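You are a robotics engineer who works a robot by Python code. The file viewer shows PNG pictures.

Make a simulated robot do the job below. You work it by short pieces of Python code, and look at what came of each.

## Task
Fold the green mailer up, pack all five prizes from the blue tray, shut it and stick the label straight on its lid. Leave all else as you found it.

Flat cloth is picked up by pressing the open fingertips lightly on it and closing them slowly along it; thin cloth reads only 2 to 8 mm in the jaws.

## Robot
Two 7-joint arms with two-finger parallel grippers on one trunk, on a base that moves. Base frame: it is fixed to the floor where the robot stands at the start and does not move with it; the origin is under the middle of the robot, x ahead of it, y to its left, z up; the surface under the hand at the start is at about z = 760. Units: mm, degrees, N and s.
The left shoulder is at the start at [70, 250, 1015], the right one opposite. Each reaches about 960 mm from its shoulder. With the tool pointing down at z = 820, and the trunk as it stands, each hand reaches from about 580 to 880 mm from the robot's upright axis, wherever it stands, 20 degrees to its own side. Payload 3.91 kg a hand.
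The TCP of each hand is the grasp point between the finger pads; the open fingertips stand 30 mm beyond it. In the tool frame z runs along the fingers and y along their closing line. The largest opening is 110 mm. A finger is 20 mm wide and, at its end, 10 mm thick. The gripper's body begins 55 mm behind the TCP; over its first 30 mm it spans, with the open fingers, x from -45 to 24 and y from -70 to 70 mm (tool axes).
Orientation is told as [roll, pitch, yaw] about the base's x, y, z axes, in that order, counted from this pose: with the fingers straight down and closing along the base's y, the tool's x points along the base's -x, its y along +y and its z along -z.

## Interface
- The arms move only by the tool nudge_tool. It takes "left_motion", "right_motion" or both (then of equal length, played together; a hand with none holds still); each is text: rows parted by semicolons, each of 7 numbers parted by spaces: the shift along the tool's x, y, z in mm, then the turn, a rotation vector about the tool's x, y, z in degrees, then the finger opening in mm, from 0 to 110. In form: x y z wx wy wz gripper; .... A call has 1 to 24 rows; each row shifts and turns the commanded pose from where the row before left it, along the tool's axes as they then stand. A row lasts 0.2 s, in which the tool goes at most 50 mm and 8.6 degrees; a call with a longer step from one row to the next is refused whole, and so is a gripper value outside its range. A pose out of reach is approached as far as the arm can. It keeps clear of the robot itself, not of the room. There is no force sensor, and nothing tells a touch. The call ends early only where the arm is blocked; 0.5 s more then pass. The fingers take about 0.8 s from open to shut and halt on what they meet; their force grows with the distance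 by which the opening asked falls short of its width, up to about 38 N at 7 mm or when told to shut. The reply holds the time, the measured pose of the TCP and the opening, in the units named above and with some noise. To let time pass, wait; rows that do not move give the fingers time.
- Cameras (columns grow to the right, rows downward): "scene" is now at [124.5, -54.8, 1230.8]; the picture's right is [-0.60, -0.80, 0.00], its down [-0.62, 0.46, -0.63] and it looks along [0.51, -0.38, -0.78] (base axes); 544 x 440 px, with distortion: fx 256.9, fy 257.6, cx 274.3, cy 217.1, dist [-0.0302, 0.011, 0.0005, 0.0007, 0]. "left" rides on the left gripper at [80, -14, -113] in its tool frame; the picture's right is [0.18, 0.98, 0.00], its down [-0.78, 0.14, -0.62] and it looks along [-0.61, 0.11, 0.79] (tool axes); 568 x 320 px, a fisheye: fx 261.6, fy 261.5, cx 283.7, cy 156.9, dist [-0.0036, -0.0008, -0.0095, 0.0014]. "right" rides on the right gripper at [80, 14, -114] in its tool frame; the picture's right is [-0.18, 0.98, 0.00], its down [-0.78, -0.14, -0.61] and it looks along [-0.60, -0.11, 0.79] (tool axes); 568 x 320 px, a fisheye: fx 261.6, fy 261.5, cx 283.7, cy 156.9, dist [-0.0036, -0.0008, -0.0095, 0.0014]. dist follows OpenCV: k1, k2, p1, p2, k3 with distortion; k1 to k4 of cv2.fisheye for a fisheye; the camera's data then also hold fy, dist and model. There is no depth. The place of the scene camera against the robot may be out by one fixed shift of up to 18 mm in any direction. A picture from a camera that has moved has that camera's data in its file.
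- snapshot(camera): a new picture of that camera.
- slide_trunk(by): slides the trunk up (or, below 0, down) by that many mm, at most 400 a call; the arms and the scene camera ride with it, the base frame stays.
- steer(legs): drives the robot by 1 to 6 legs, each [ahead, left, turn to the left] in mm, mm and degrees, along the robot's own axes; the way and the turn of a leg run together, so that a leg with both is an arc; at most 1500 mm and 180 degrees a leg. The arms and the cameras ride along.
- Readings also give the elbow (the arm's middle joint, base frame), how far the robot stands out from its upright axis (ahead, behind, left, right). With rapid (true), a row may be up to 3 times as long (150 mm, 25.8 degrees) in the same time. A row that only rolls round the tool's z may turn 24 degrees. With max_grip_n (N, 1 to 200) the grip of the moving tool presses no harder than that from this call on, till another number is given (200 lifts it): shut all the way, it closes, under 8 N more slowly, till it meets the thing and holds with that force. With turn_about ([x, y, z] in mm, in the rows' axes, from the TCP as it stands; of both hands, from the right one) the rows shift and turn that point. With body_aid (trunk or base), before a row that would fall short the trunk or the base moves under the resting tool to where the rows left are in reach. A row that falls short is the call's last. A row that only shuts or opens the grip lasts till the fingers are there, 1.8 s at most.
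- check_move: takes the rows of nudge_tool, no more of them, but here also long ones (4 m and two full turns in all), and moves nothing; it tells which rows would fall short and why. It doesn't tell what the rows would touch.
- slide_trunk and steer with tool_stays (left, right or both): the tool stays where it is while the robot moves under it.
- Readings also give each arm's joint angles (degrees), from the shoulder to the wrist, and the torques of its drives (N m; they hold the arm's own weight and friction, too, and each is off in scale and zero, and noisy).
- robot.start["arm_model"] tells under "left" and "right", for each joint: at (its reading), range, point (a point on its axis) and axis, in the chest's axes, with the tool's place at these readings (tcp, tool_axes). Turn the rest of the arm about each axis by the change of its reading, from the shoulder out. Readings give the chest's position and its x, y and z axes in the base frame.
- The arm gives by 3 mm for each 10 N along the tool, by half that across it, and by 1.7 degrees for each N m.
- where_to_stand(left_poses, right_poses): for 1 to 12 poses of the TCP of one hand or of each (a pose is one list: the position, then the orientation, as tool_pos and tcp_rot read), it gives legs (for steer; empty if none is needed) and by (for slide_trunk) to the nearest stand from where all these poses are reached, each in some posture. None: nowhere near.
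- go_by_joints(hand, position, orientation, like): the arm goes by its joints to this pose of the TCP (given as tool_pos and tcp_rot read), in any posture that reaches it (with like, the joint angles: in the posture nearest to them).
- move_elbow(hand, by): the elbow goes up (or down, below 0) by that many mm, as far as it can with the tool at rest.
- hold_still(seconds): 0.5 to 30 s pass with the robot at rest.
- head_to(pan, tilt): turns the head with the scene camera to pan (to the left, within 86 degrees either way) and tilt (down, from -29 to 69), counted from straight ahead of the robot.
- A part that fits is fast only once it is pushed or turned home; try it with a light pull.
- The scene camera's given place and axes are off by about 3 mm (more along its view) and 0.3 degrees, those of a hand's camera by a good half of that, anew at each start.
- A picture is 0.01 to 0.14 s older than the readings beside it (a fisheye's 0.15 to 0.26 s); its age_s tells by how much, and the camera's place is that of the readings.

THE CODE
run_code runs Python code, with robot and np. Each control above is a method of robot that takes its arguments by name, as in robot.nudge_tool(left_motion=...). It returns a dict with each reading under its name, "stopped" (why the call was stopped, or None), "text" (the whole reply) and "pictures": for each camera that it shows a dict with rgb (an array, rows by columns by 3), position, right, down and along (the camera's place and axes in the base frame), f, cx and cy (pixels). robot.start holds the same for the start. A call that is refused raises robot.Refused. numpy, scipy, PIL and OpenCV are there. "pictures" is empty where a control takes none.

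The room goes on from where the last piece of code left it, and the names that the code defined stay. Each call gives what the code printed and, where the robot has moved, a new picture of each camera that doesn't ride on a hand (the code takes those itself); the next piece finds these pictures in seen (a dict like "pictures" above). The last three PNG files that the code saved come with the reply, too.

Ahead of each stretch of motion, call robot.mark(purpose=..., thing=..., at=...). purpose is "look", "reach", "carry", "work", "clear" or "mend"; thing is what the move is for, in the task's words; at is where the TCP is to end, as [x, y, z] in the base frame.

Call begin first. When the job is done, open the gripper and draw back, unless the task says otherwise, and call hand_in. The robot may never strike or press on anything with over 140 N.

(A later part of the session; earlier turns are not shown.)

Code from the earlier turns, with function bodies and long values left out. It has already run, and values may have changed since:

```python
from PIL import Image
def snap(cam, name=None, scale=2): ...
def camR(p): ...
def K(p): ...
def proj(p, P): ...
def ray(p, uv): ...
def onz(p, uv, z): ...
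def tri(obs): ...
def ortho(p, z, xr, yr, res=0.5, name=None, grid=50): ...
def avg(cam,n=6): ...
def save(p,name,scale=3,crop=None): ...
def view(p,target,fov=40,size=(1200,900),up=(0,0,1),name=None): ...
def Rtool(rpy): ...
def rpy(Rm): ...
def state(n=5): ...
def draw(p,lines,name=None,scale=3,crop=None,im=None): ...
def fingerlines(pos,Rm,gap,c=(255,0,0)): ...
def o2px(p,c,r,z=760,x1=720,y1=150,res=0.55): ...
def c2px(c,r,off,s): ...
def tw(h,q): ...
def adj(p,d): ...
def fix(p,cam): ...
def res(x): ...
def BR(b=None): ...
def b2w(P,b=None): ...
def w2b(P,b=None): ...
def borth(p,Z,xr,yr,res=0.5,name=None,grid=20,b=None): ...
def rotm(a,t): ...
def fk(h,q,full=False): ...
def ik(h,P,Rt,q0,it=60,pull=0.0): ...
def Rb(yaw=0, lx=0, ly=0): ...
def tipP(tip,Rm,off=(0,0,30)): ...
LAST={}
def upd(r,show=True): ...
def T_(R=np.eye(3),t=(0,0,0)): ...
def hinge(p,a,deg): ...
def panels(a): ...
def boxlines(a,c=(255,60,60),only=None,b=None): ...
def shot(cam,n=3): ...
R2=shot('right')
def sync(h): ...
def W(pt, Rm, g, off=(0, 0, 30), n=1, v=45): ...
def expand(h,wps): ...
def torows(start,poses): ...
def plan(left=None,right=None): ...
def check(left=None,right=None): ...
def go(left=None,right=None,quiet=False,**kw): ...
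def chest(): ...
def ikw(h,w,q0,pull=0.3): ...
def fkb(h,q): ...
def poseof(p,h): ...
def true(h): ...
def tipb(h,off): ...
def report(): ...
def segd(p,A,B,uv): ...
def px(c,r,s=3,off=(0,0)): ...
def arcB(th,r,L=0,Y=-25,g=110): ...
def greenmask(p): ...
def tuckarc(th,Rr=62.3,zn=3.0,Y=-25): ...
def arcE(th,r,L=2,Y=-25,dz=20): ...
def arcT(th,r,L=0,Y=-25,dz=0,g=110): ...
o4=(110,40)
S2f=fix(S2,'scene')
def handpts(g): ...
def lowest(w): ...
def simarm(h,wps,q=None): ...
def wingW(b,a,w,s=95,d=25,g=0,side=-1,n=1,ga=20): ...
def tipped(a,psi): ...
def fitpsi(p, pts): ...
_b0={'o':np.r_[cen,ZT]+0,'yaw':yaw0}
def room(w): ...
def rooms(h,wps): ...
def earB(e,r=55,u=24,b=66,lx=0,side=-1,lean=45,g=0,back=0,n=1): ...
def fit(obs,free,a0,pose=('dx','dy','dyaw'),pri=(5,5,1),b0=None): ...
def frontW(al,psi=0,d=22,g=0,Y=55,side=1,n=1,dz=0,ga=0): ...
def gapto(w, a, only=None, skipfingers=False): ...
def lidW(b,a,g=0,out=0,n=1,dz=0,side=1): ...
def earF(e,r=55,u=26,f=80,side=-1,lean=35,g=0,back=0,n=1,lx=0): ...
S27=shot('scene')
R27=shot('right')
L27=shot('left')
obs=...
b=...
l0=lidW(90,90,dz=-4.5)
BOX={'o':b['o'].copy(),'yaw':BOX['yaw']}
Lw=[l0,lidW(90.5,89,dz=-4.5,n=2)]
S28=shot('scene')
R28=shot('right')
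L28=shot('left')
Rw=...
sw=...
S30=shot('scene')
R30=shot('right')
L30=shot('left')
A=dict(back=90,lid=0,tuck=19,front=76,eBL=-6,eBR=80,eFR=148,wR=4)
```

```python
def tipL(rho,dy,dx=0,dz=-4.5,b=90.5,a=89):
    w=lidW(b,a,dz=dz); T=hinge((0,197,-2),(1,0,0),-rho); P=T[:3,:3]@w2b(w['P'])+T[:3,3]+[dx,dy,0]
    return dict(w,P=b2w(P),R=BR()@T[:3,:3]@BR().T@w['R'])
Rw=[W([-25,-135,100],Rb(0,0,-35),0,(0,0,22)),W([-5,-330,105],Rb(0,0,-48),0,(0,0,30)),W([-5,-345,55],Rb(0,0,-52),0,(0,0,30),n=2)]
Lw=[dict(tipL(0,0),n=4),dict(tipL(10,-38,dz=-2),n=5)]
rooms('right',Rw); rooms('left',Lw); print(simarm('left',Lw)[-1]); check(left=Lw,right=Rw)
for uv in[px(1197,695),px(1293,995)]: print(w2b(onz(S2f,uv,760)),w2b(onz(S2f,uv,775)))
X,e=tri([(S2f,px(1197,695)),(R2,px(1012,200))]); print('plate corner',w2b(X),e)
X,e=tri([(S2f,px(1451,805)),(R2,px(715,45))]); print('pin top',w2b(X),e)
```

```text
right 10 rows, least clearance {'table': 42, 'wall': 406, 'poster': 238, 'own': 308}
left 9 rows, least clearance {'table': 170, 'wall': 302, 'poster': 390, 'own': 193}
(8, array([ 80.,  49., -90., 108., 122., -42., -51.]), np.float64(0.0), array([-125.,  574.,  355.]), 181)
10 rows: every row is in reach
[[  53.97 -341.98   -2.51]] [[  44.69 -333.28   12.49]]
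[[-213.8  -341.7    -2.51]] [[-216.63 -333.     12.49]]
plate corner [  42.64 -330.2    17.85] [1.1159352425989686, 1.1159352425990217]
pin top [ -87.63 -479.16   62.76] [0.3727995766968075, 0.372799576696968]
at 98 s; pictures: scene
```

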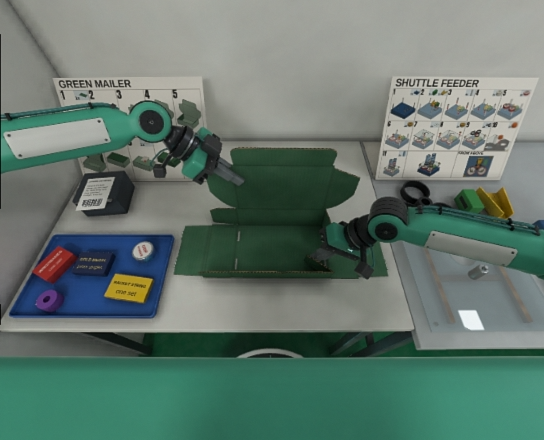

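```python
import time
print(BOX,_b0)
print(report())
```

```text
{'o': array([ 441.71, -332.71,  762.51]), 'yaw': -4.2} {'o': array([ 433.41, -317.06,  762.51]), 'yaw': np.float64(-3.943524704449189)}
 left: tip [ 79.5  94.5 175.8] err [-0.7  0.5  0.6] [-0.2 -0.2 -0.4] rd [0.5 1.1 1.8] gap 3.0 q [ 86.  47. -96. 108. 114. -45. -42.] tau [16.6 -0.7  7.3  2.  -0.  -0.2  0.2] elb [-112.  562.  382.]
 right: tip [-42.9 -79.4  23.3] err [ 2.1 -3.7  1.1] [-0.  -0.  -0.5] rd [-0.8 -2.9  0.1] gap 0.0 q [ 53.  56. -82. 123.  76. -50.  62.] tau [13.1  5.3  7.5  4.8  0.4  0.6 -0.1] elb [-203. -535.  263.]
None
at 98 s; pictures: none, as the robot has not moved
```

```python
S=shot('scene',4); L=shot('left',3); R=shot('right',3)
save(S,'s.png',3); save(L,'l.png',2.5); save(R,'r.png',2.5)
```

```text
at 98 s; pictures: s.png, l.png, r.png
```

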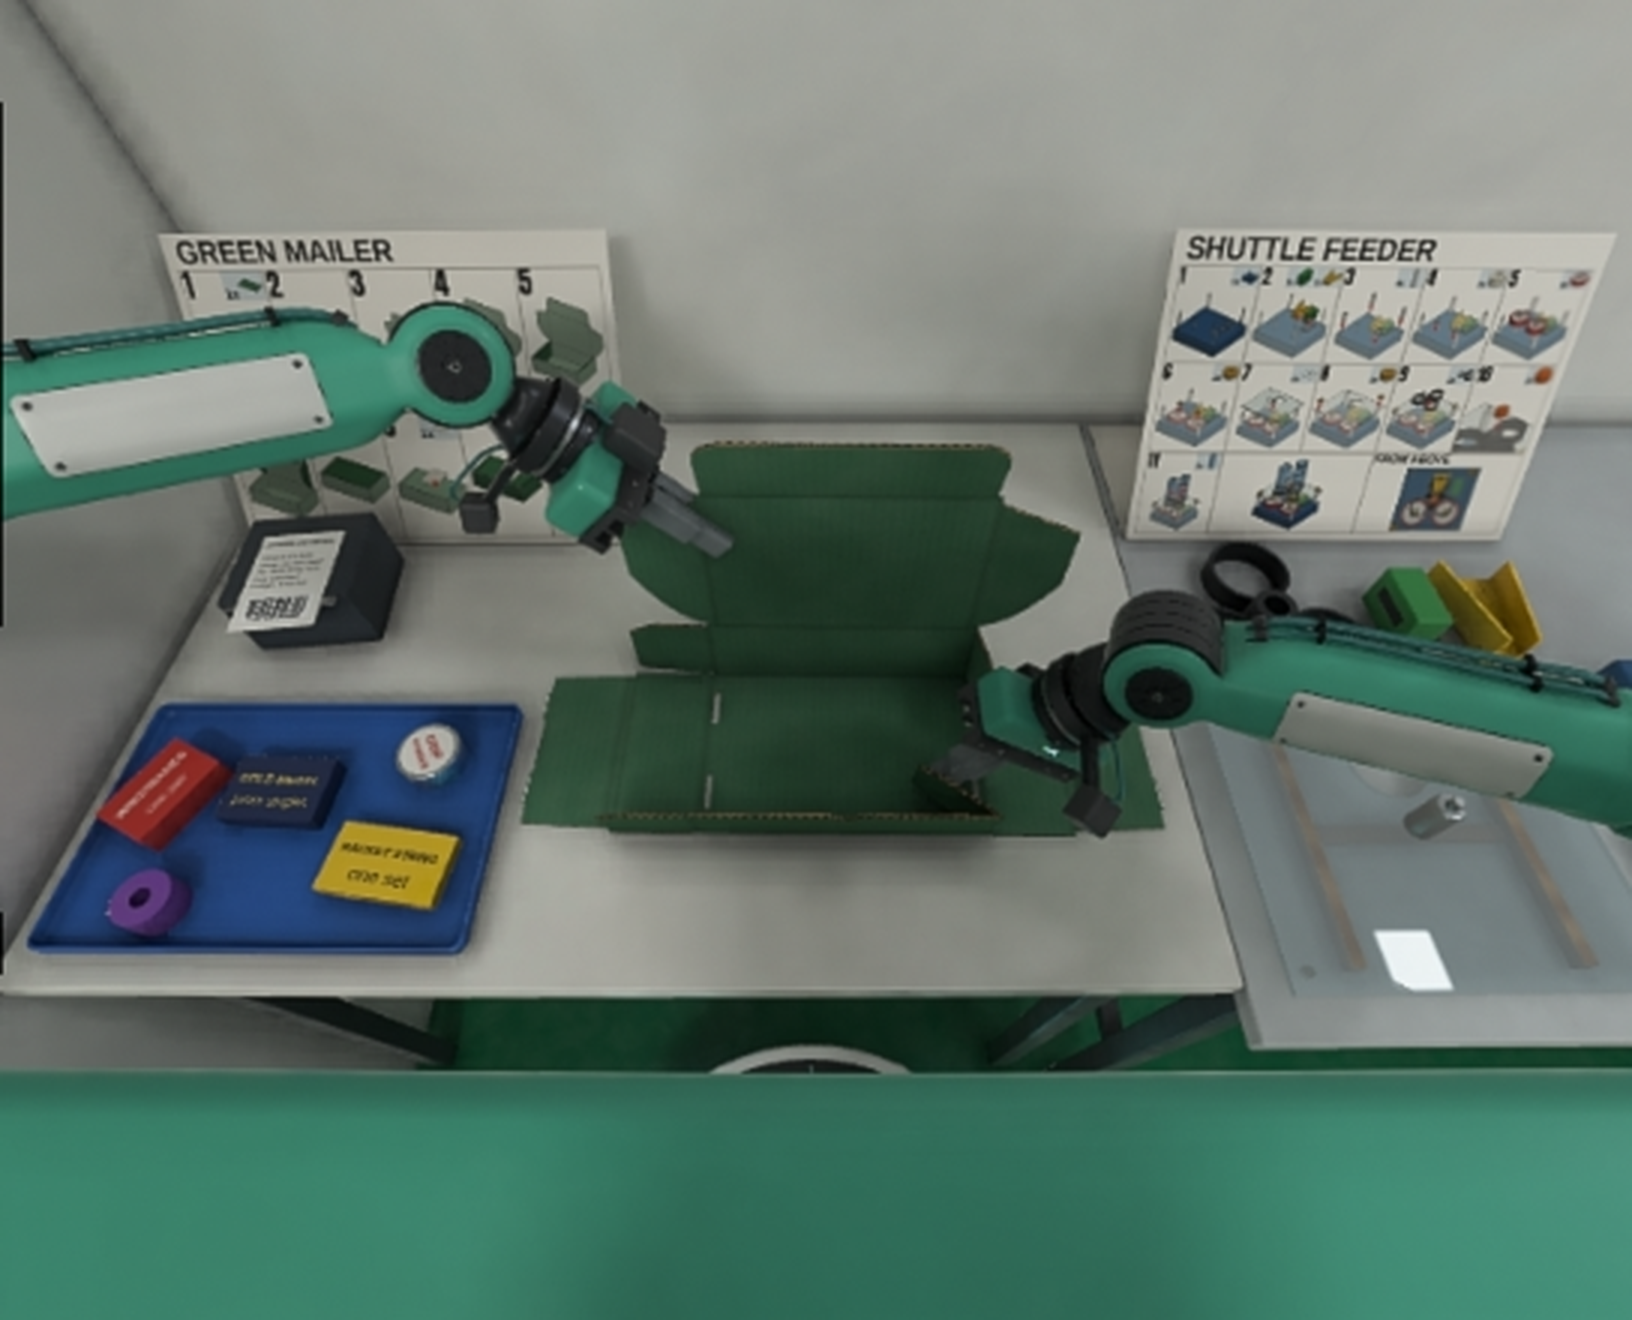

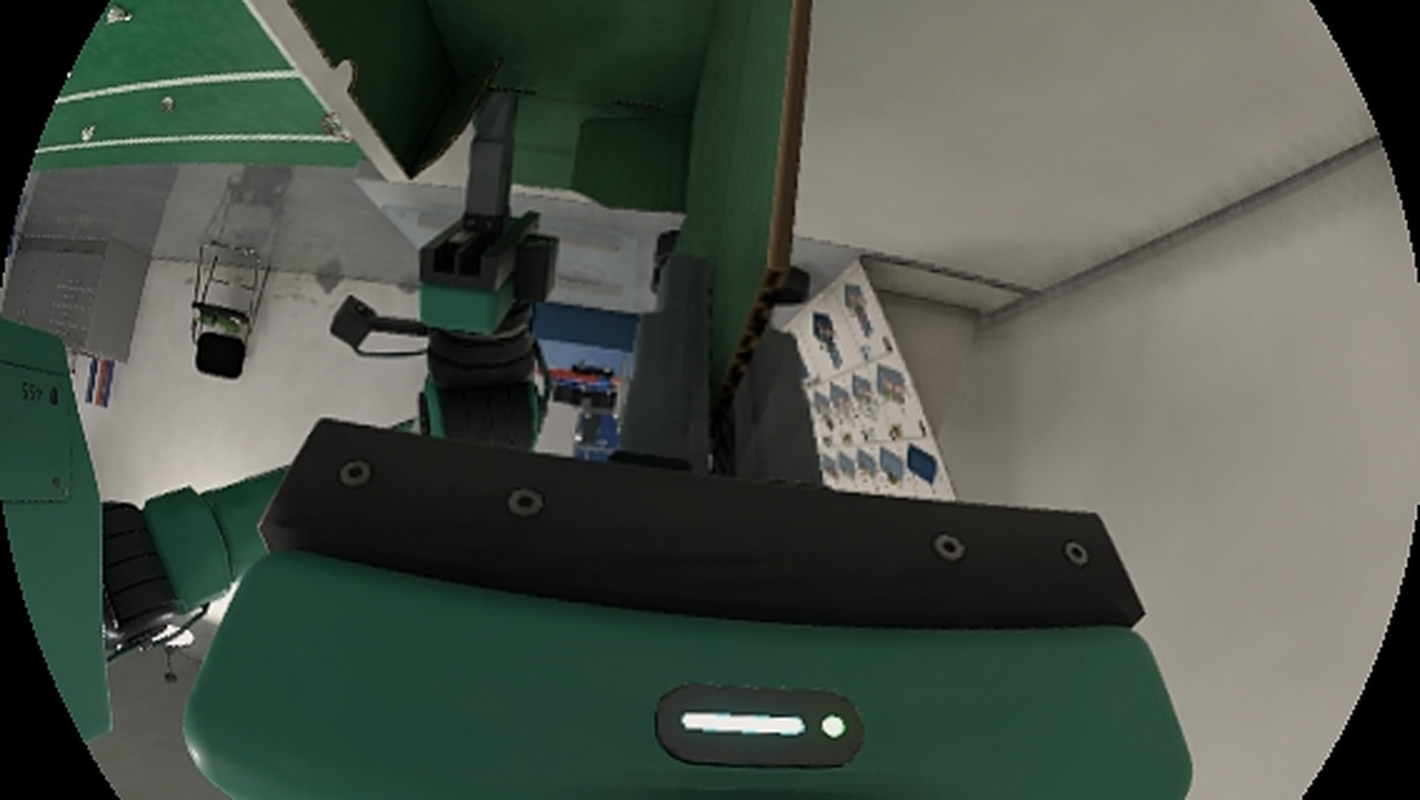

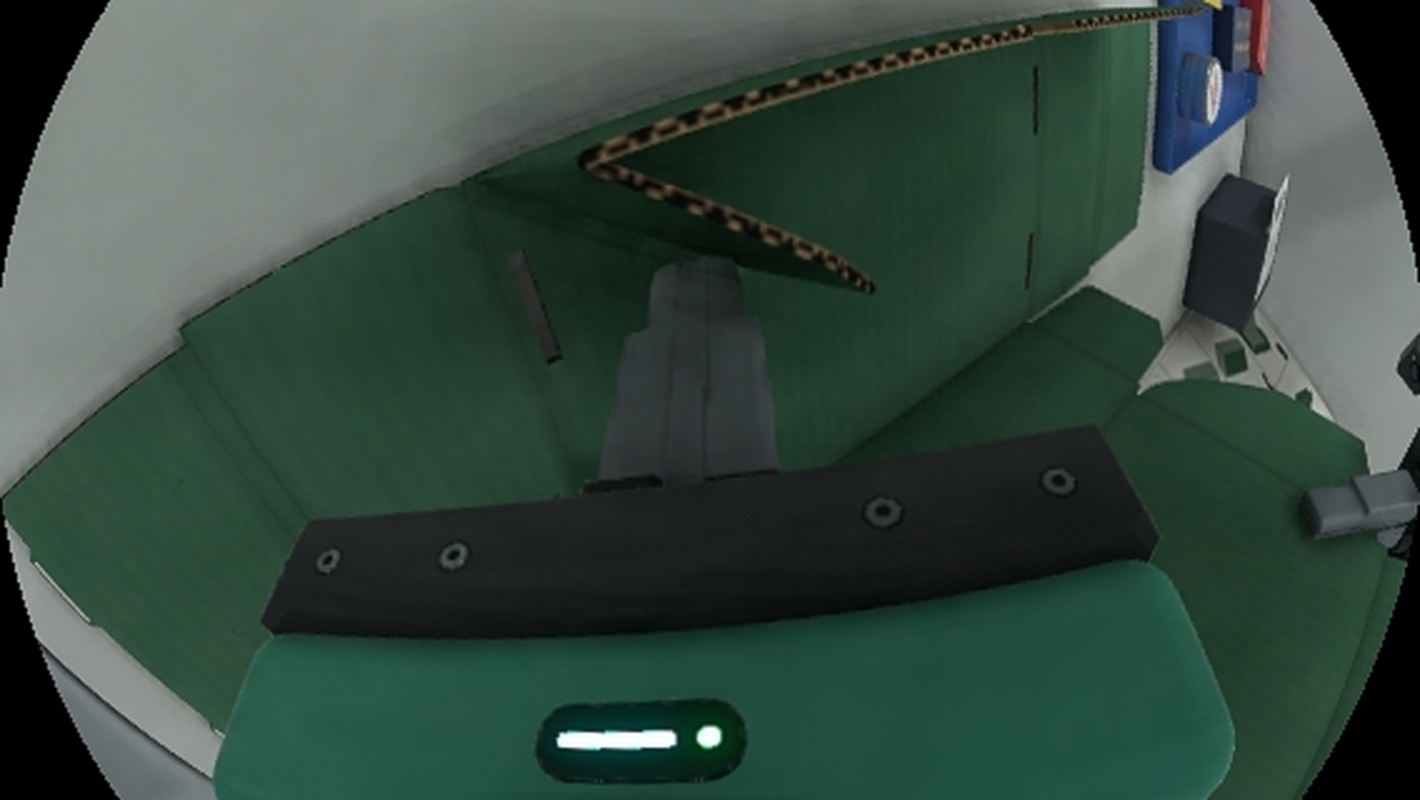

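```python
Rw=[W([-25,-135,100],Rb(0,0,-35),0,(0,0,22)), W([-5,-325,105],Rb(0,0,-50),0,(0,0,30)), W([-5,-340,58],Rb(0,0,-54),0,(0,0,30),n=2)]
Lw=[dict(tipL(0,0),n=4),dict(tipL(10,-38,dz=-2),n=5)]
check(Lw,Rw); rooms('right',Rw); print([round(lowest(p)) for p in expand('right',Rw)])
robot.mark(purpose='reach',thing='right side wall of the green mailer',at=Rw[-1]['P'].round().tolist())
r=go(Lw,Rw)
S=shot('scene',4); L=shot('left',3); R=shot('right',3)
save(S,'s.png',4,(110,40,470,340)); save(L,'l.png',2.5); save(R,'r.png',2.5)
```

```text
10 rows: every row is in reach
right 10 rows, least clearance {'table': 42, 'wall': 406, 'poster': 237, 'own': 308}
[40, 64, 88, 90, 92, 93, 95, 97, 74, 50]
t 101.0 rows 10
 left: tip [ 77.8  88.  191.7] err [-2.4 -0.8 -1.1] [0.1 0.1 0.1] rd [-1.   0.1  0.5] gap 3.0 q [ 79.  50. -90. 108. 121. -42. -51.] tau [18.8  0.3 11.2  3.   0.8  0.5  0.2] elb [-129.  577.  354.]
 right: tip [  -1.2 -341.4   55.9] err [ 3.7 -1.4 -2.1] [-0.  -0.1 -0.1] rd [ 1.8  0.7 -2.1] gap 0.0 q [ 44.  80. -70.  97. 139. -61. -11.] tau [11.2 12.9  8.2  2.   0.7 -0.1 -0. ] elb [-331. -606.  345.]
at 101 s; pictures: scene, s.png, l.png, r.png
```

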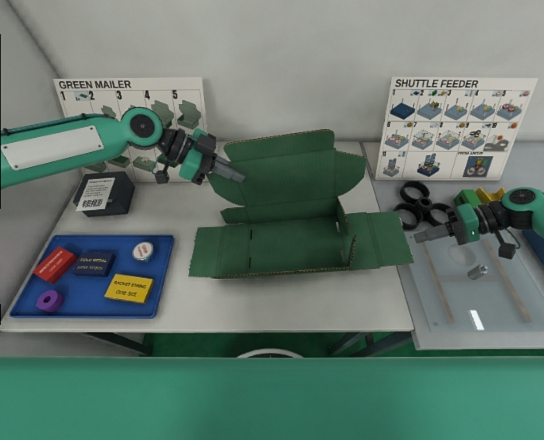

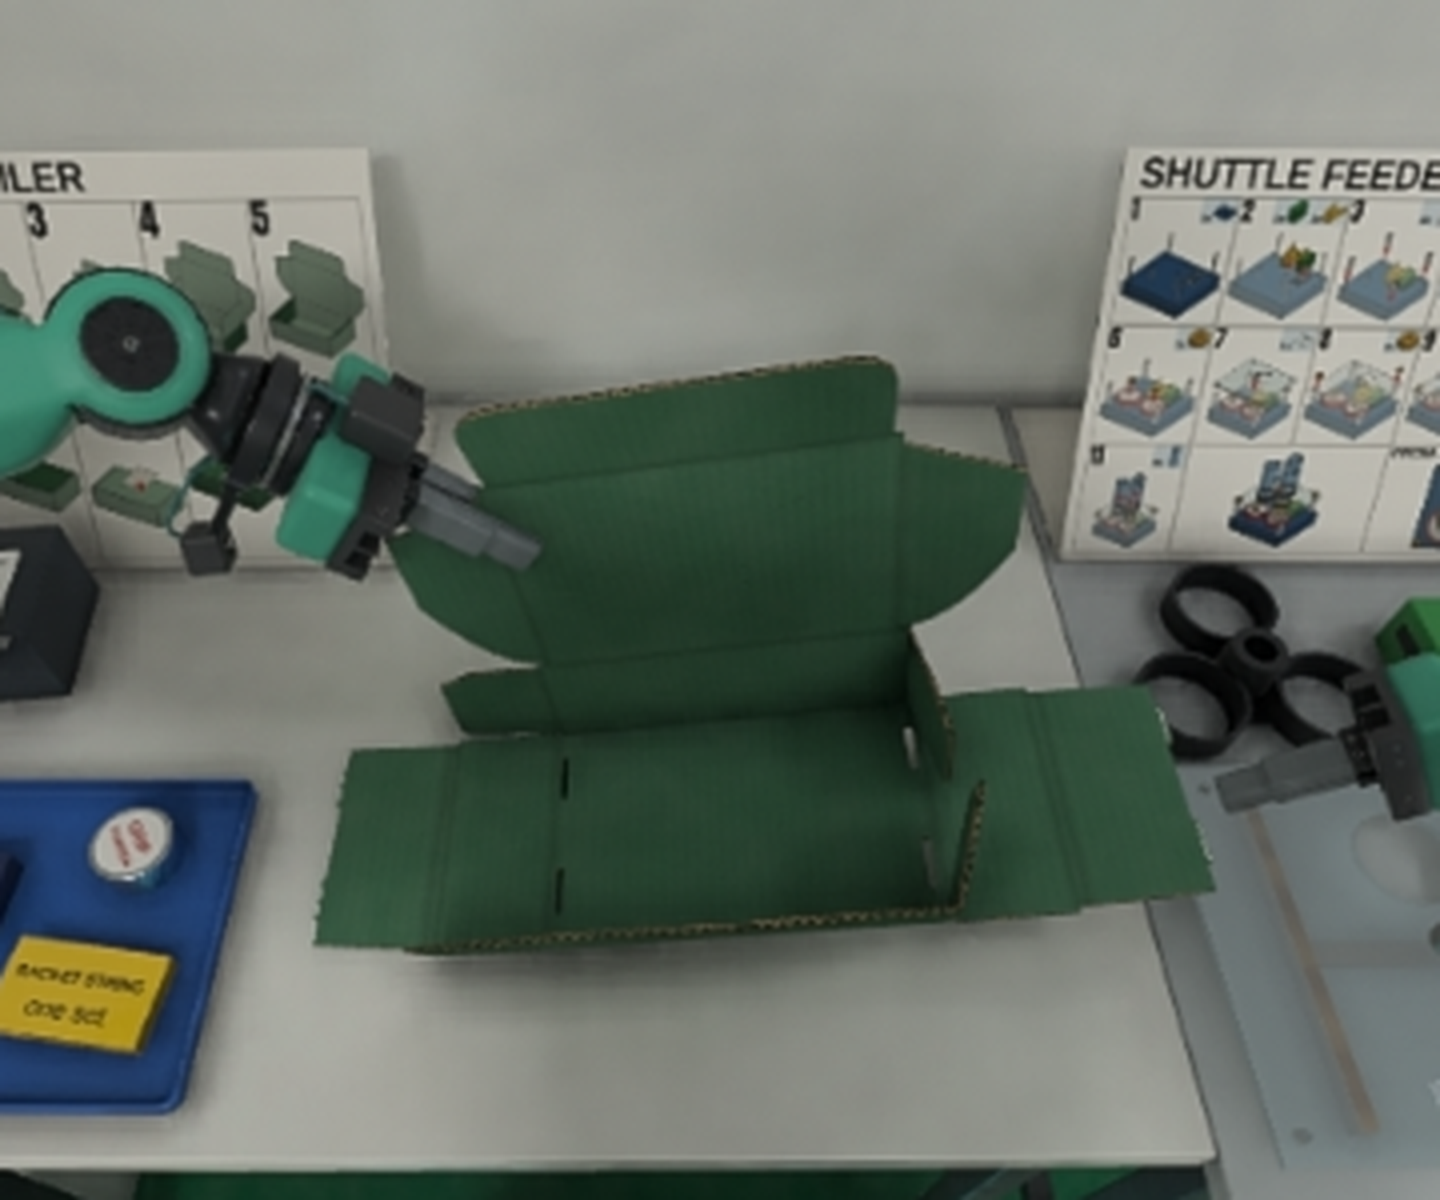

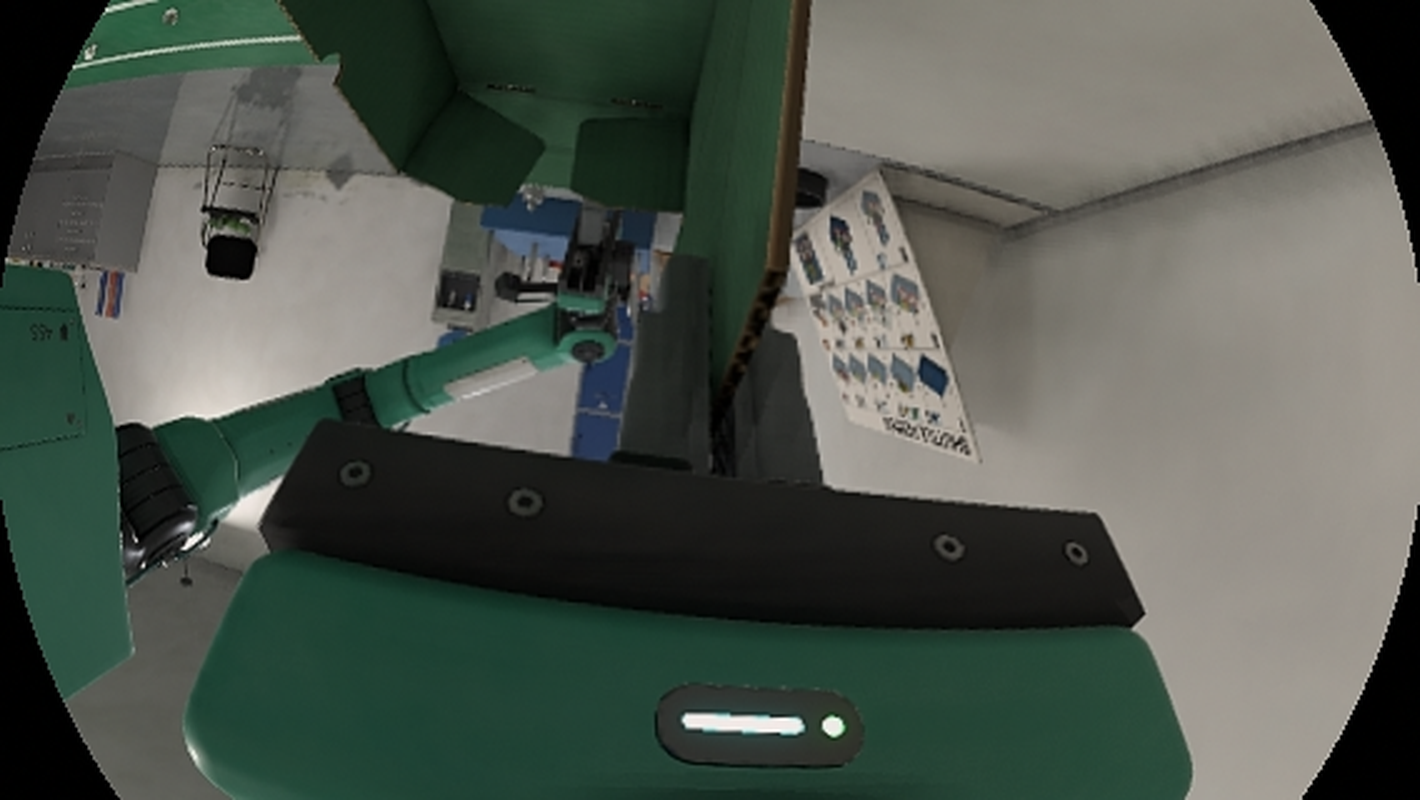

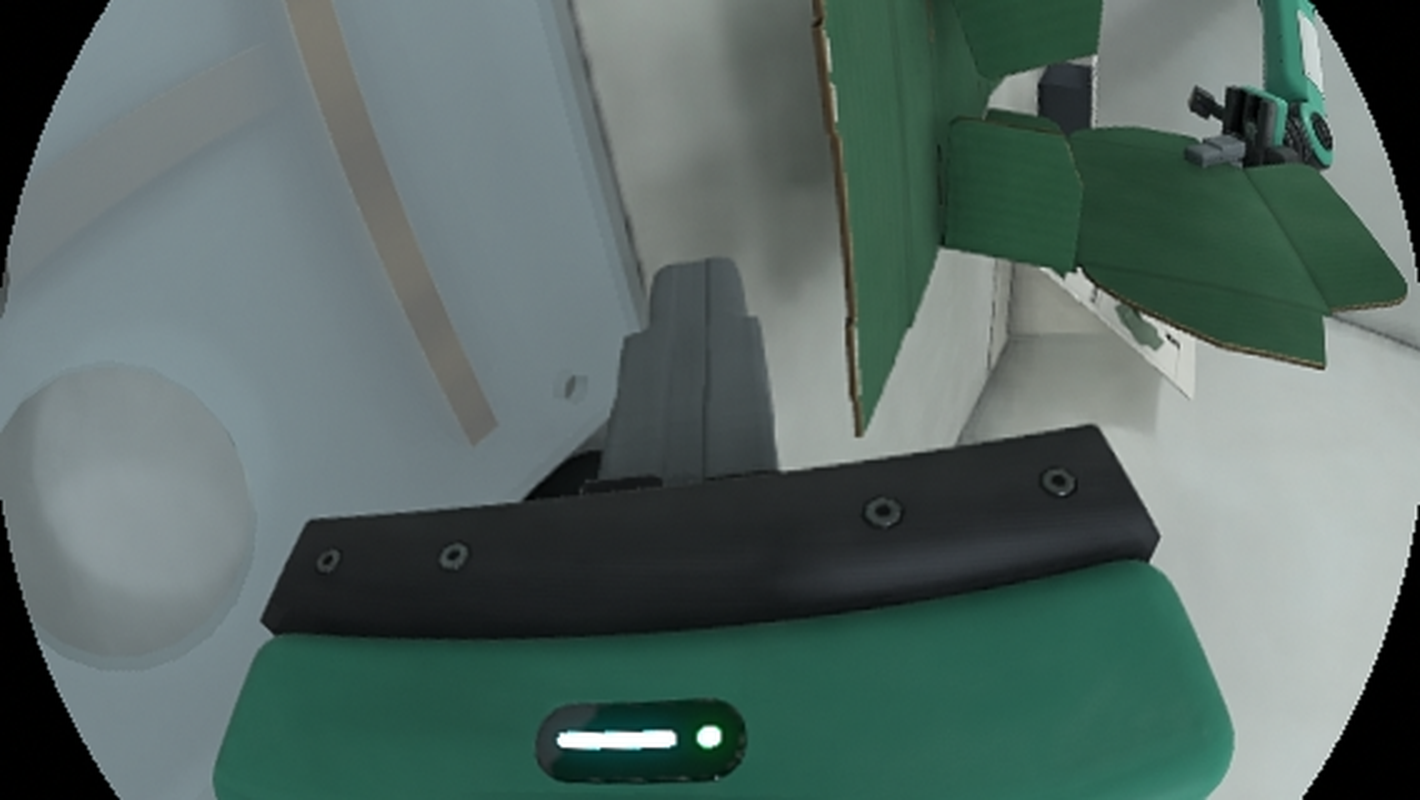

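```python
def ps(c,r): return px(c,r,4,o4)
def ph(c,r): return px(c,r,2.5)
obs=[(S,'iR',2,ps(1150,686)),(S,'iR',3,ps(1215,889)),(S,'oR',2,ps(1027,689)),(S,'oR',3,ps(1081,912)),
(S,'slot',7,ps(908,729)),(S,'slot',6,ps(913,768)),(S,'slot',5,ps(927,838)),(S,'slot',4,ps(935,890)),
(S,'slot',3,ps(566,758)),(S,'slot',2,ps(565,798)),(S,'slot',1,ps(561,869)),(S,'slot',0,ps(559,912)),
(S,'front',1,ps(962,909)),(S,'eFR',2,ps(982,783)),
(R,'iR',2,ph(862,436)),(R,'iR',(2,3),ph(838,170)),(R,'eBR',1,ph(950,120)),(R,'eBR',2,ph(1066,135)),(R,'eBR',3,ph(1083,187)),
(L,'eFR',1,ph(546,145)),(L,'eFR',2,ph(507,203)),(L,'eFR',4,ph(405,172)),(L,'eBR',1,ph(583,121)),(L,'eBR',2,ph(573,187))]
a,b=fit(obs,['oR','iR','front','back','eFR','eBR'],dict(oR=-5,iR=-2,front=75,back=88,eFR=70,eBR=77),pose=('dx','dy','dyaw','dz','roll','psi'),pri=(20,60,3,60,20,10))
print(w2b(tri([(S,ps(1150,686)),(R,ph(862,436))])[0]))
```

```text
{'oR': 1.1, 'iR': -0.1, 'front': 70.3, 'back': 85.3, 'eFR': 73.3, 'eBR': 77.9, 'dx': -6.7, 'dy': -36.4, 'dyaw': 0.2, 'dz': 33.2, 'roll': -9.1, 'psi': -0.4} res [-0.7 -0.2  0.2  0.1 -0.8 -0.1 -0.3 -0.2  0.3 -0.4  0.8  0.1  0.4  0.5  0.4 -0.6  0.3 -0.1  0.1 -0.1  0.2 -0.4  0.1  0.4  0.8  0.8  0.1 -0.1 -0.8 -0.8 -0.7
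  0.  -1.5 -0.2 -0.2 -0.2 -1.7  2.2 -0.   1.   1.4 -0.6 -1.7  1.7  0.6  1.4  2.3]
[  65.97 -307.44   80.34]
at 101 s; pictures: none, as the robot has not moved
```

```python
from scipy.optimize import minimize
from PIL import ImageDraw
def chain(th):
    a=np.radians(np.cumsum(th)); P=[np.array([0,-1.1])]
    for l,x in zip((73,8,73),a): P.append(P[-1]+l*np.array([-np.cos(x),np.sin(x)]))
    return np.array(P)
def hand2(c,lam,g):
    # c: midpoint between the finger tips (y',z); lam: outward lean
    l=np.radians(lam); ez=np.array([np.sin(l),-np.cos(l)]); ey=np.array([np.cos(l),np.sin(l)]); out=[]
    def rect(y0,y1,z0,z1): out.append(np.array([np.array(c)+ey*y+ez*(z-30) for y,z in((y0,z0),(y1,z0),(y1,z1),(y0,z1))]))
    for s in(1,-1):
        rect(s*g/2,s*(g/2+10),5,30); rect(s*g/2,s*(g/2+15),-55,5)
    m=max(62,g/2+15); rect(-m,m,-112,-55); return out
def pen(P,polys):
    pts=np.concatenate([np.linspace(P[i],P[i+1],n) for i,n in((0,74),(1,9),(2,74))]); e=0
    for q in polys:
        o=q.mean(0); e1=(q[1]-q[0]); l1=np.linalg.norm(e1); e1=e1/l1; e2=(q[3]-q[0]); l2=np.linalg.norm(e2); e2=e2/l2
        d1=np.abs((pts-o)@e1)-l1/2; d2=np.abs((pts-o)@e2)-l2/2
        d=np.hypot(np.maximum(d1,0),np.maximum(d2,0))+np.minimum(np.maximum(d1,d2),0)
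        e+=(np.maximum(1.15-d,0)**2).sum()
    return e
def sim2(path,th0=(10,0,0),sub=12,name=None):
    th=np.array(th0,float); res=[]; prev=np.array(path[0],float)
    for w in path:
        w=np.array(w,float)
        for i in range(1,sub+1):
            x=prev+(w-prev)*i/sub; polys=hand2(x[:2],x[2],x[3])
            def E(t):
                P=chain(t); r=np.radians(t)
                return 0.5*45*(r**2).sum()+0.05*((P[0,1]+P[1,1])/2+(P[2,1]+P[3,1])/2)+3*pen(P,polys)+2*max(t[0]-91,0)**2+5*max(-P[3,1],0)**2+0.002*((t-th)**2).sum()
            th=minimize(E,th,method='L-BFGS-B',bounds=[(v-14,v+14) for v in th],options=dict(eps=1e-3)).x
        prev=w; res.append((w,th.copy())); print(w,'->',th.round(0),'alpha',round(th.sum()),'pen',round(pen(chain(th),polys),2))
    if name:
        im=Image.new('RGB',(1500,380*int(np.ceil(len(res)/4))),'white'); d=ImageDraw.Draw(im)
        for i,(w,t) in enumerate(res):
            f=lambda p:(375*(i%4)+250+p[0]*1.3,380*(i//4)+340-p[1]*1.3)
            for q in hand2(w[:2],w[2],w[3]): d.polygon([f(p) for p in q],outline='black')
            d.line([f(p) for p in chain(t)],fill='green',width=3); d.line([f((-180,-2)),f((90,-2))],fill='gray'); d.line([f((3,3)),f((3,80))],fill='red')
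        im.save(name)
def lowtip(y,z,lam,g):
    l=np.radians(lam); return (y+g/2*np.cos(l),z+g/2*np.sin(l),lam,g)
path=[(-112,10,54,0),(-106,58,54,0),(-72,88,56,12),lowtip(-48,48,60,58),lowtip(-22,46,60,64),lowtip(-1.5,44,55,66),lowtip(-1.5,44,35,60),lowtip(-1.5,42,15,55),lowtip(-1.5,35,0,42),lowtip(-1.5,22,0,22),lowtip(-1.5,18,0,11)]
sim2(path,th0=(17,0,0),name='s.png')
```

```text
[-112.   10.   54.    0.] -> [-1.  2.  2.] alpha 2 pen 0.0
[-106.   58.   54.    0.] -> [-1.  2.  2.] alpha 2 pen 0.0
[-72.  88.  56.  12.] -> [-1.  2.  2.] alpha 2 pen 0.0
[-33.5   73.11  60.    58.  ] -> [-1.  2.  2.] alpha 2 pen 0.0
[-6.   73.71 60.   64.  ] -> [-1.  2.  2.] alpha 2 pen 0.0
[17.43 71.03 55.   66.  ] -> [-1.  2.  2.] alpha 2 pen 0.0
[23.07 61.21 35.   60.  ] -> [-1.  2.  2.] alpha 2 pen 0.0
[25.06 49.12 15.   55.  ] -> [-1.  2.  2.] alpha 2 pen 0.0
[19.5 35.   0.  42. ] -> [-1.  2.  2.] alpha 2 pen 0.0
[ 9.5 22.   0.  22. ] -> [-1.  2.  2.] alpha 2 pen 0.0
[ 4. 18.  0. 11.] -> [-1.  2.  2.] alpha 2 pen 0.0
at 101 s; pictures: s.png
```

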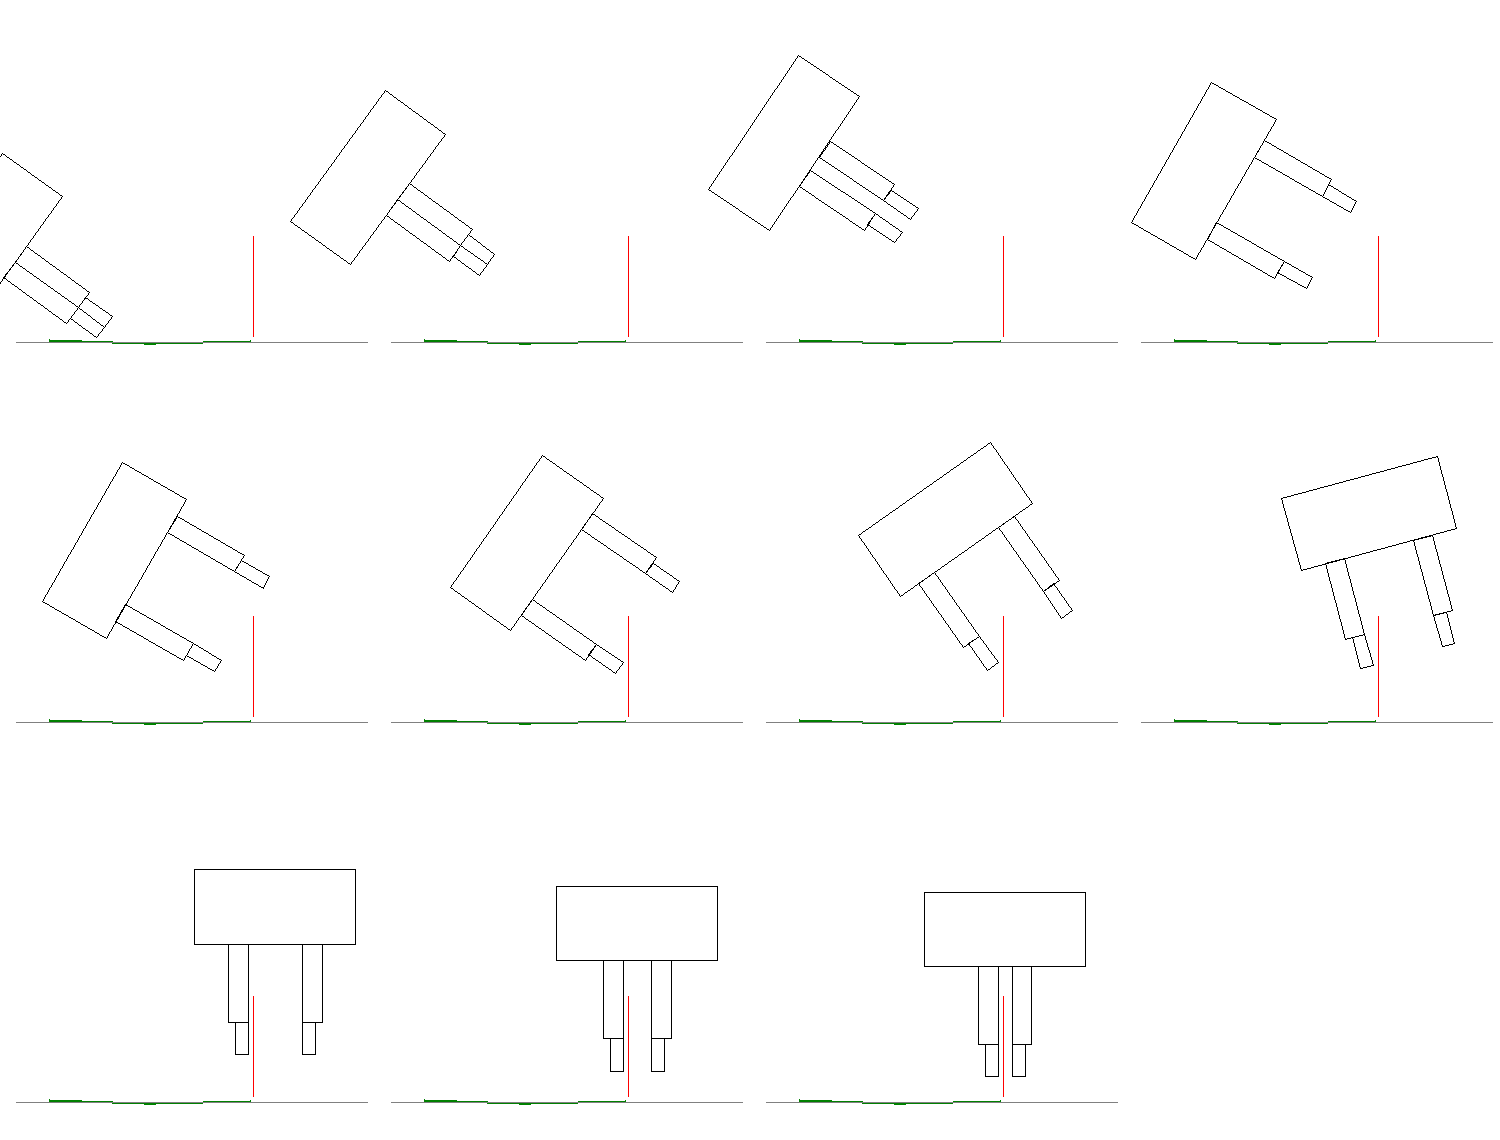

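```python
def sim2(path,th0=(10,0,0),sub=25,name=None):
    th=np.array(th0,float); res=[]; prev=np.array(path[0],float)
    for w in path:
        w=np.array(w,float)
        for i in range(1,sub+1):
            x=prev+(w-prev)*i/sub; polys=hand2(x[:2],x[2],x[3])
            def E(t):
                P=chain(t); r=np.radians(t)
                return 0.5*45*(r**2).sum()+0.05*((P[0,1]+P[1,1])/2+(P[2,1]+P[3,1])/2)+3*pen(P,polys)+2*max(t[0]-91,0)**2+5*max(-P[3,1],0)**2
            for _ in range(2): th=minimize(E,th,method='SLSQP',bounds=[(v-1.5,v+1.5) for v in th],options=dict(eps=1e-3,maxiter=15)).x
        prev=w; res.append((w,th.copy())); print(w.round(0),'->',th.round(0),'alpha',round(th.sum()),'pen',round(pen(chain(th),polys),2))
    if name:
        im=Image.new('RGB',(1500,380*int(np.ceil(len(res)/4))),'white'); d=ImageDraw.Draw(im)
        for i,(w,t) in enumerate(res):
            f=lambda p:(375*(i%4)+250+p[0]*1.3,380*(i//4)+340-p[1]*1.3)
            for q in hand2(w[:2],w[2],w[3]): d.polygon([f(p) for p in q],outline='black')
            d.line([f(p) for p in chain(t)],fill='green',width=3); d.line([f((-180,-2)),f((90,-2))],fill='gray'); d.line([f((3,3)),f((3,80))],fill='red')
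        im.save(name)
path=[(-106,58,54,0),(-72,88,56,12),lowtip(-52,48,60,58),lowtip(-22,46,60,64),lowtip(-1.5,44,55,66),lowtip(-1.5,44,35,60),lowtip(-1.5,42,15,55),lowtip(-1.5,35,0,42),lowtip(-1.5,22,0,22),lowtip(-1.5,18,0,11)]
t0=time.time(); sim2(path,th0=(38,5,5),name='s.png'); print(time.time()-t0)
```

```text
[-106.   58.   54.    0.] -> [26. 12. 11.] alpha 49 pen 0.0
[-72.  88.  56.  12.] -> [42. 23. 20.] alpha 84 pen 0.0
[-38.  73.  60.  58.] -> [54. 37. 32.] alpha 123 pen 0.01
[-6. 74. 60. 64.] -> [66. 41. 36.] alpha 144 pen 0.01
[17. 71. 55. 66.] -> [89. 33. 28.] alpha 151 pen 0.02
[23. 61. 35. 60.] -> [89. 48. 42.] alpha 180 pen 0.02
[25. 49. 15. 55.] -> [89. 61. 54.] alpha 204 pen 0.04
[20. 35.  0. 42.] -> [90. 73. 68.] alpha 231 pen 0.02
[10. 22.  0. 22.] -> [90. 84. 83.] alpha 257 pen 0.04
[ 4. 18.  0. 11.] -> [90. 83. 96.] alpha 269 pen 0.02
17.64481782913208
at 101 s; pictures: s.png
```

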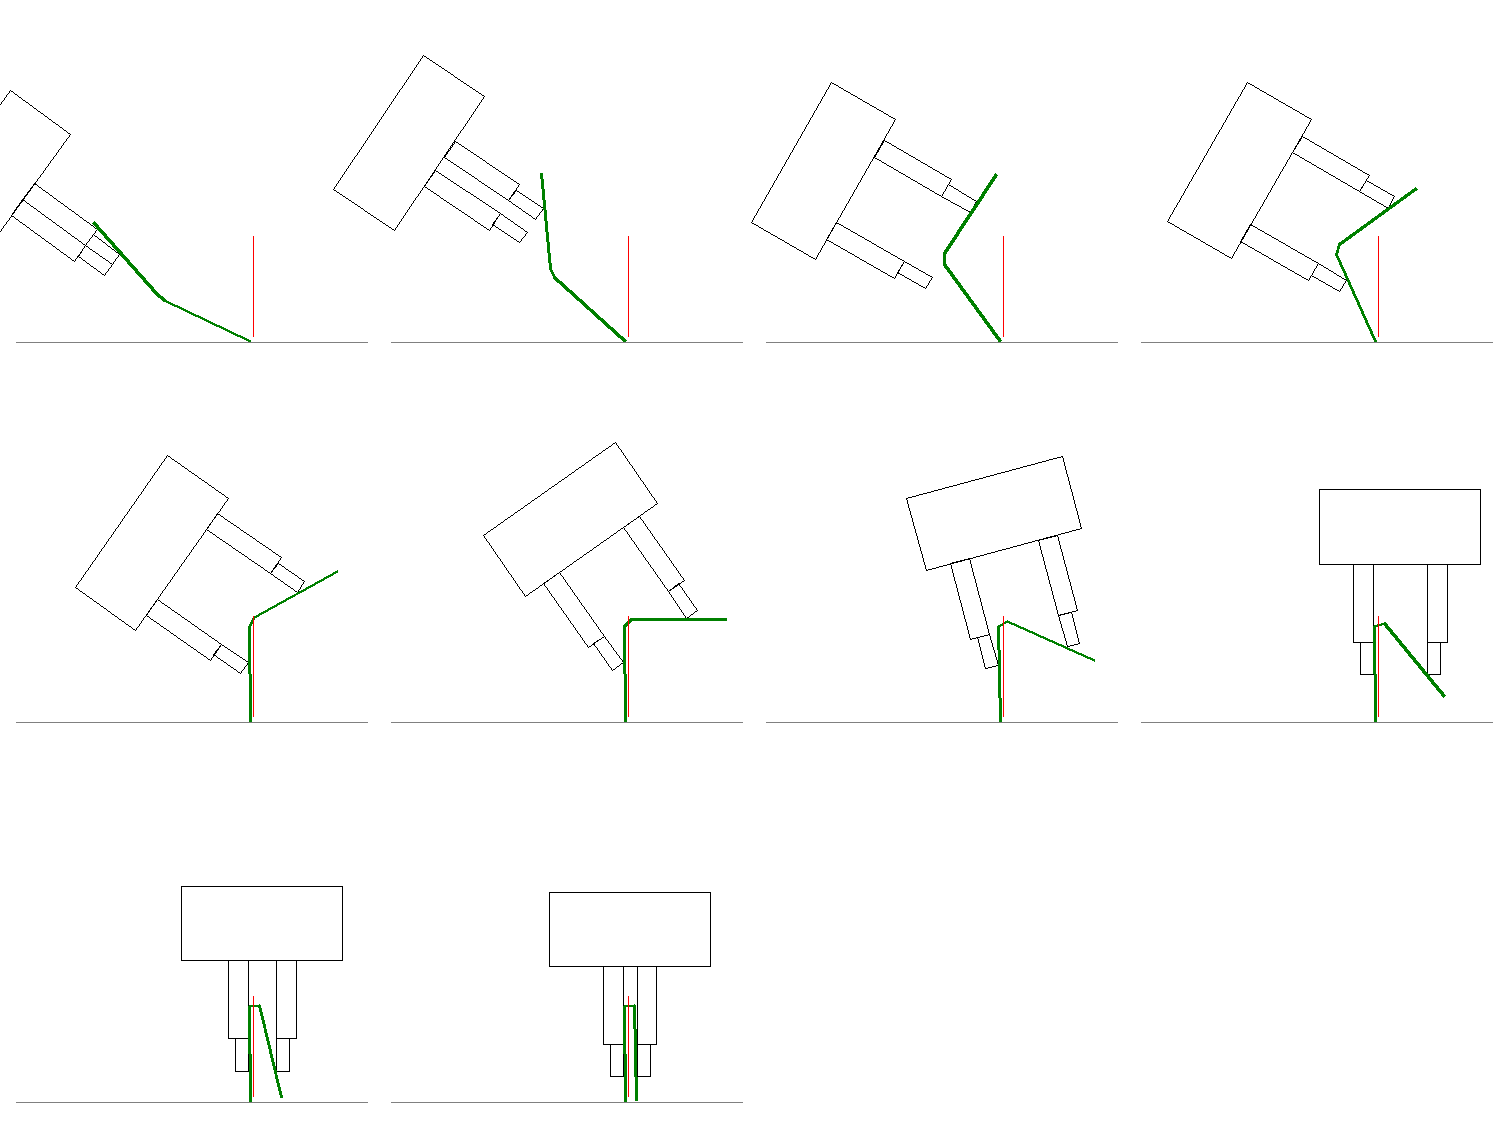

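```python
Lw=[dict(tipL(10,-38,dz=-2),n=2),dict(tipL(0,-38,dz=-4.5),n=4)]
BOXold=dict(BOX); BOX={'o':b2w([-6.7,-39,0]),'yaw':BOX['yaw']}
def rollW(w,side=-1,X=0,n=1,v=45):
    y,z,lam,g=w; return W([X,side*(123-y),z],Rb(0,0,side*lam),g,n=n,v=v)
Rw=[rollW((-136,44,54,0)),rollW((-111,47,54,0)),rollW((-106,60,54,0),n=3),rollW((-72,88,56,12),n=2),rollW(lowtip(-52,48,60,58),n=3)]
check(Lw,Rw); rooms('right',Rw); print([round(lowest(p)) for p in expand('right',Rw)])
for o in simarm('right',Rw+[rollW(w) for w in path[3:]]): print(o)
```

```text
10 rows: every row is in reach
right 10 rows, least clearance {'table': 38, 'wall': 407, 'poster': 232, 'own': 402}
[36, 39, 43, 48, 52, 63, 75, 63, 51, 39]
(0, array([ 43.,  77., -71., 100., 136., -56.,  -7.]), np.float64(0.0), array([-311., -562.,  331.]), 36)
(1, array([ 44.,  76., -71., 103., 134., -54.,  -4.]), np.float64(0.0), array([-305., -560.,  326.]), 39)
(2, array([ 44.,  76., -71., 104., 134., -54.,  -3.]), np.float64(0.0), array([-306., -560.,  328.]), 43)
(3, array([ 44.,  76., -71., 104., 134., -54.,  -2.]), np.float64(0.0), array([-306., -560.,  329.]), 48)
(4, array([ 45.,  76., -71., 105., 134., -54.,  -2.]), np.float64(0.0), array([-306., -561.,  330.]), 52)
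(5, array([ 45.,  76., -70., 107., 133., -53.,   1.]), np.float64(0.0), array([-304., -560.,  330.]), 63)
(6, array([ 46.,  76., -70., 109., 133., -52.,   3.]), np.float64(0.0), array([-300., -559.,  330.]), 75)
(7, array([ 46.,  74., -70., 109., 134., -51.,   3.]), np.float64(0.0), array([-296., -557.,  323.]), 63)
(8, array([ 45.,  73., -70., 109., 134., -49.,   2.]), np.float64(0.0), array([-291., -554.,  316.]), 51)
(9, array([ 44.,  72., -70., 109., 135., -48.,   1.]), np.float64(0.0), array([-286., -551.,  308.]), 39)
(10, array([ 45.,  69., -72., 111., 131., -45.,   6.]), np.float64(0.0), array([-272., -544.,  298.]), 37)
(11, array([ 50.,  67., -75., 114., 120., -43.,  18.]), np.float64(0.0), array([-254., -537.,  297.]), 36)
(12, array([ 55.,  66., -79., 116., 110., -44.,  28.]), np.float64(0.0), array([-241., -534.,  305.]), 36)
(13, array([ 59.,  65., -82., 117., 101., -47.,  39.]), np.float64(0.0), array([-227., -529.,  310.]), 37)
(14, array([ 62.,  63., -84., 119.,  93., -52.,  48.]), np.float64(0.0), array([-211., -522.,  313.]), 38)
(15, array([ 65.,  60., -86., 120.,  86., -57.,  55.]), np.float64(0.0), array([-194., -513.,  315.]), 39)
(16, array([ 67.,  57., -87., 120.,  81., -63.,  61.]), np.float64(0.0), array([-175., -502.,  316.]), 39)
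(17, array([ 69.,  54., -89., 121.,  77., -69.,  67.]), np.float64(0.0), array([-155., -487.,  316.]), 39)
(18, array([ 71.,  50., -91., 120.,  73., -75.,  71.]), np.float64(0.0), array([-134., -471.,  315.]), 38)
(19, array([ 72.,  46., -94., 119.,  71., -82.,  75.]), np.float64(0.0), array([-114., -451.,  315.]), 35)
(20, array([ 71.,  47., -94., 119.,  70., -80.,  74.]), np.float64(0.0), array([-121., -457.,  311.]), 22)
(21, array([ 71.,  48., -95., 119.,  69., -80.,  73.]), np.float64(0.0), array([-125., -460.,  311.]), 18)
at 101 s; pictures: scene
```

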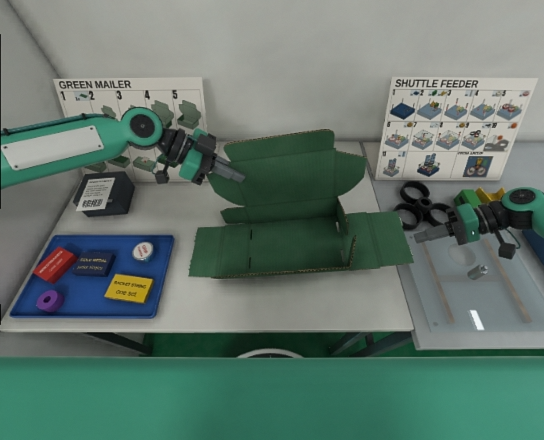

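```python
print({h:[j['range'] for j in robot.start['arm_model'][h]['joints']] if 'joints' in robot.start['arm_model'][h] else list(robot.start['arm_model'][h].keys()) for h in('left','right')})
robot.mark(purpose='work',thing='right side wall of the green mailer',at=Rw[-1]['P'].round().tolist())
r=go(Lw,Rw)
def look(n=3):
    global S,L,R
    S=shot('scene',4); L=shot('left',n); R=shot('right',n)
    save(S,'s.png',4,(110,40,470,340)); save(L,'l.png',2.5); save(R,'r.png',2.5)
look()
```

```text
{'left': ['at', 'range', 'point', 'axis', 'slides', 'tcp', 'tool_axes'], 'right': ['at', 'range', 'point', 'axis', 'slides', 'tcp', 'tool_axes']}
t 103.5 rows 10
 left: tip [ 85.4  93.9 177.3] err [-1.5 -1.1  2.1] [-0.   0.  -0.1] rd [-2.1  0.4  2.6] gap 3.0 q [ 86.  43. -97. 108. 111. -42. -37.] tau [19.3 -1.3  8.8  2.   0.2  0.2  0.1] elb [-83. 580. 387.]
 right: tip [   0.6 -163.3   72.7] err [ 0.6 -2.9 -0.5] [ 0.3  0.1 -0. ] rd [ 0.2 -2.1 -0. ] gap 58.5 q [ 45.  72. -72. 109. 136. -48.   0.] tau [11.5  9.4  7.6  3.5  0.6 -0.1  0. ] elb [-286. -551.  311.]
at 103 s; pictures: scene, s.png, l.png, r.png
```

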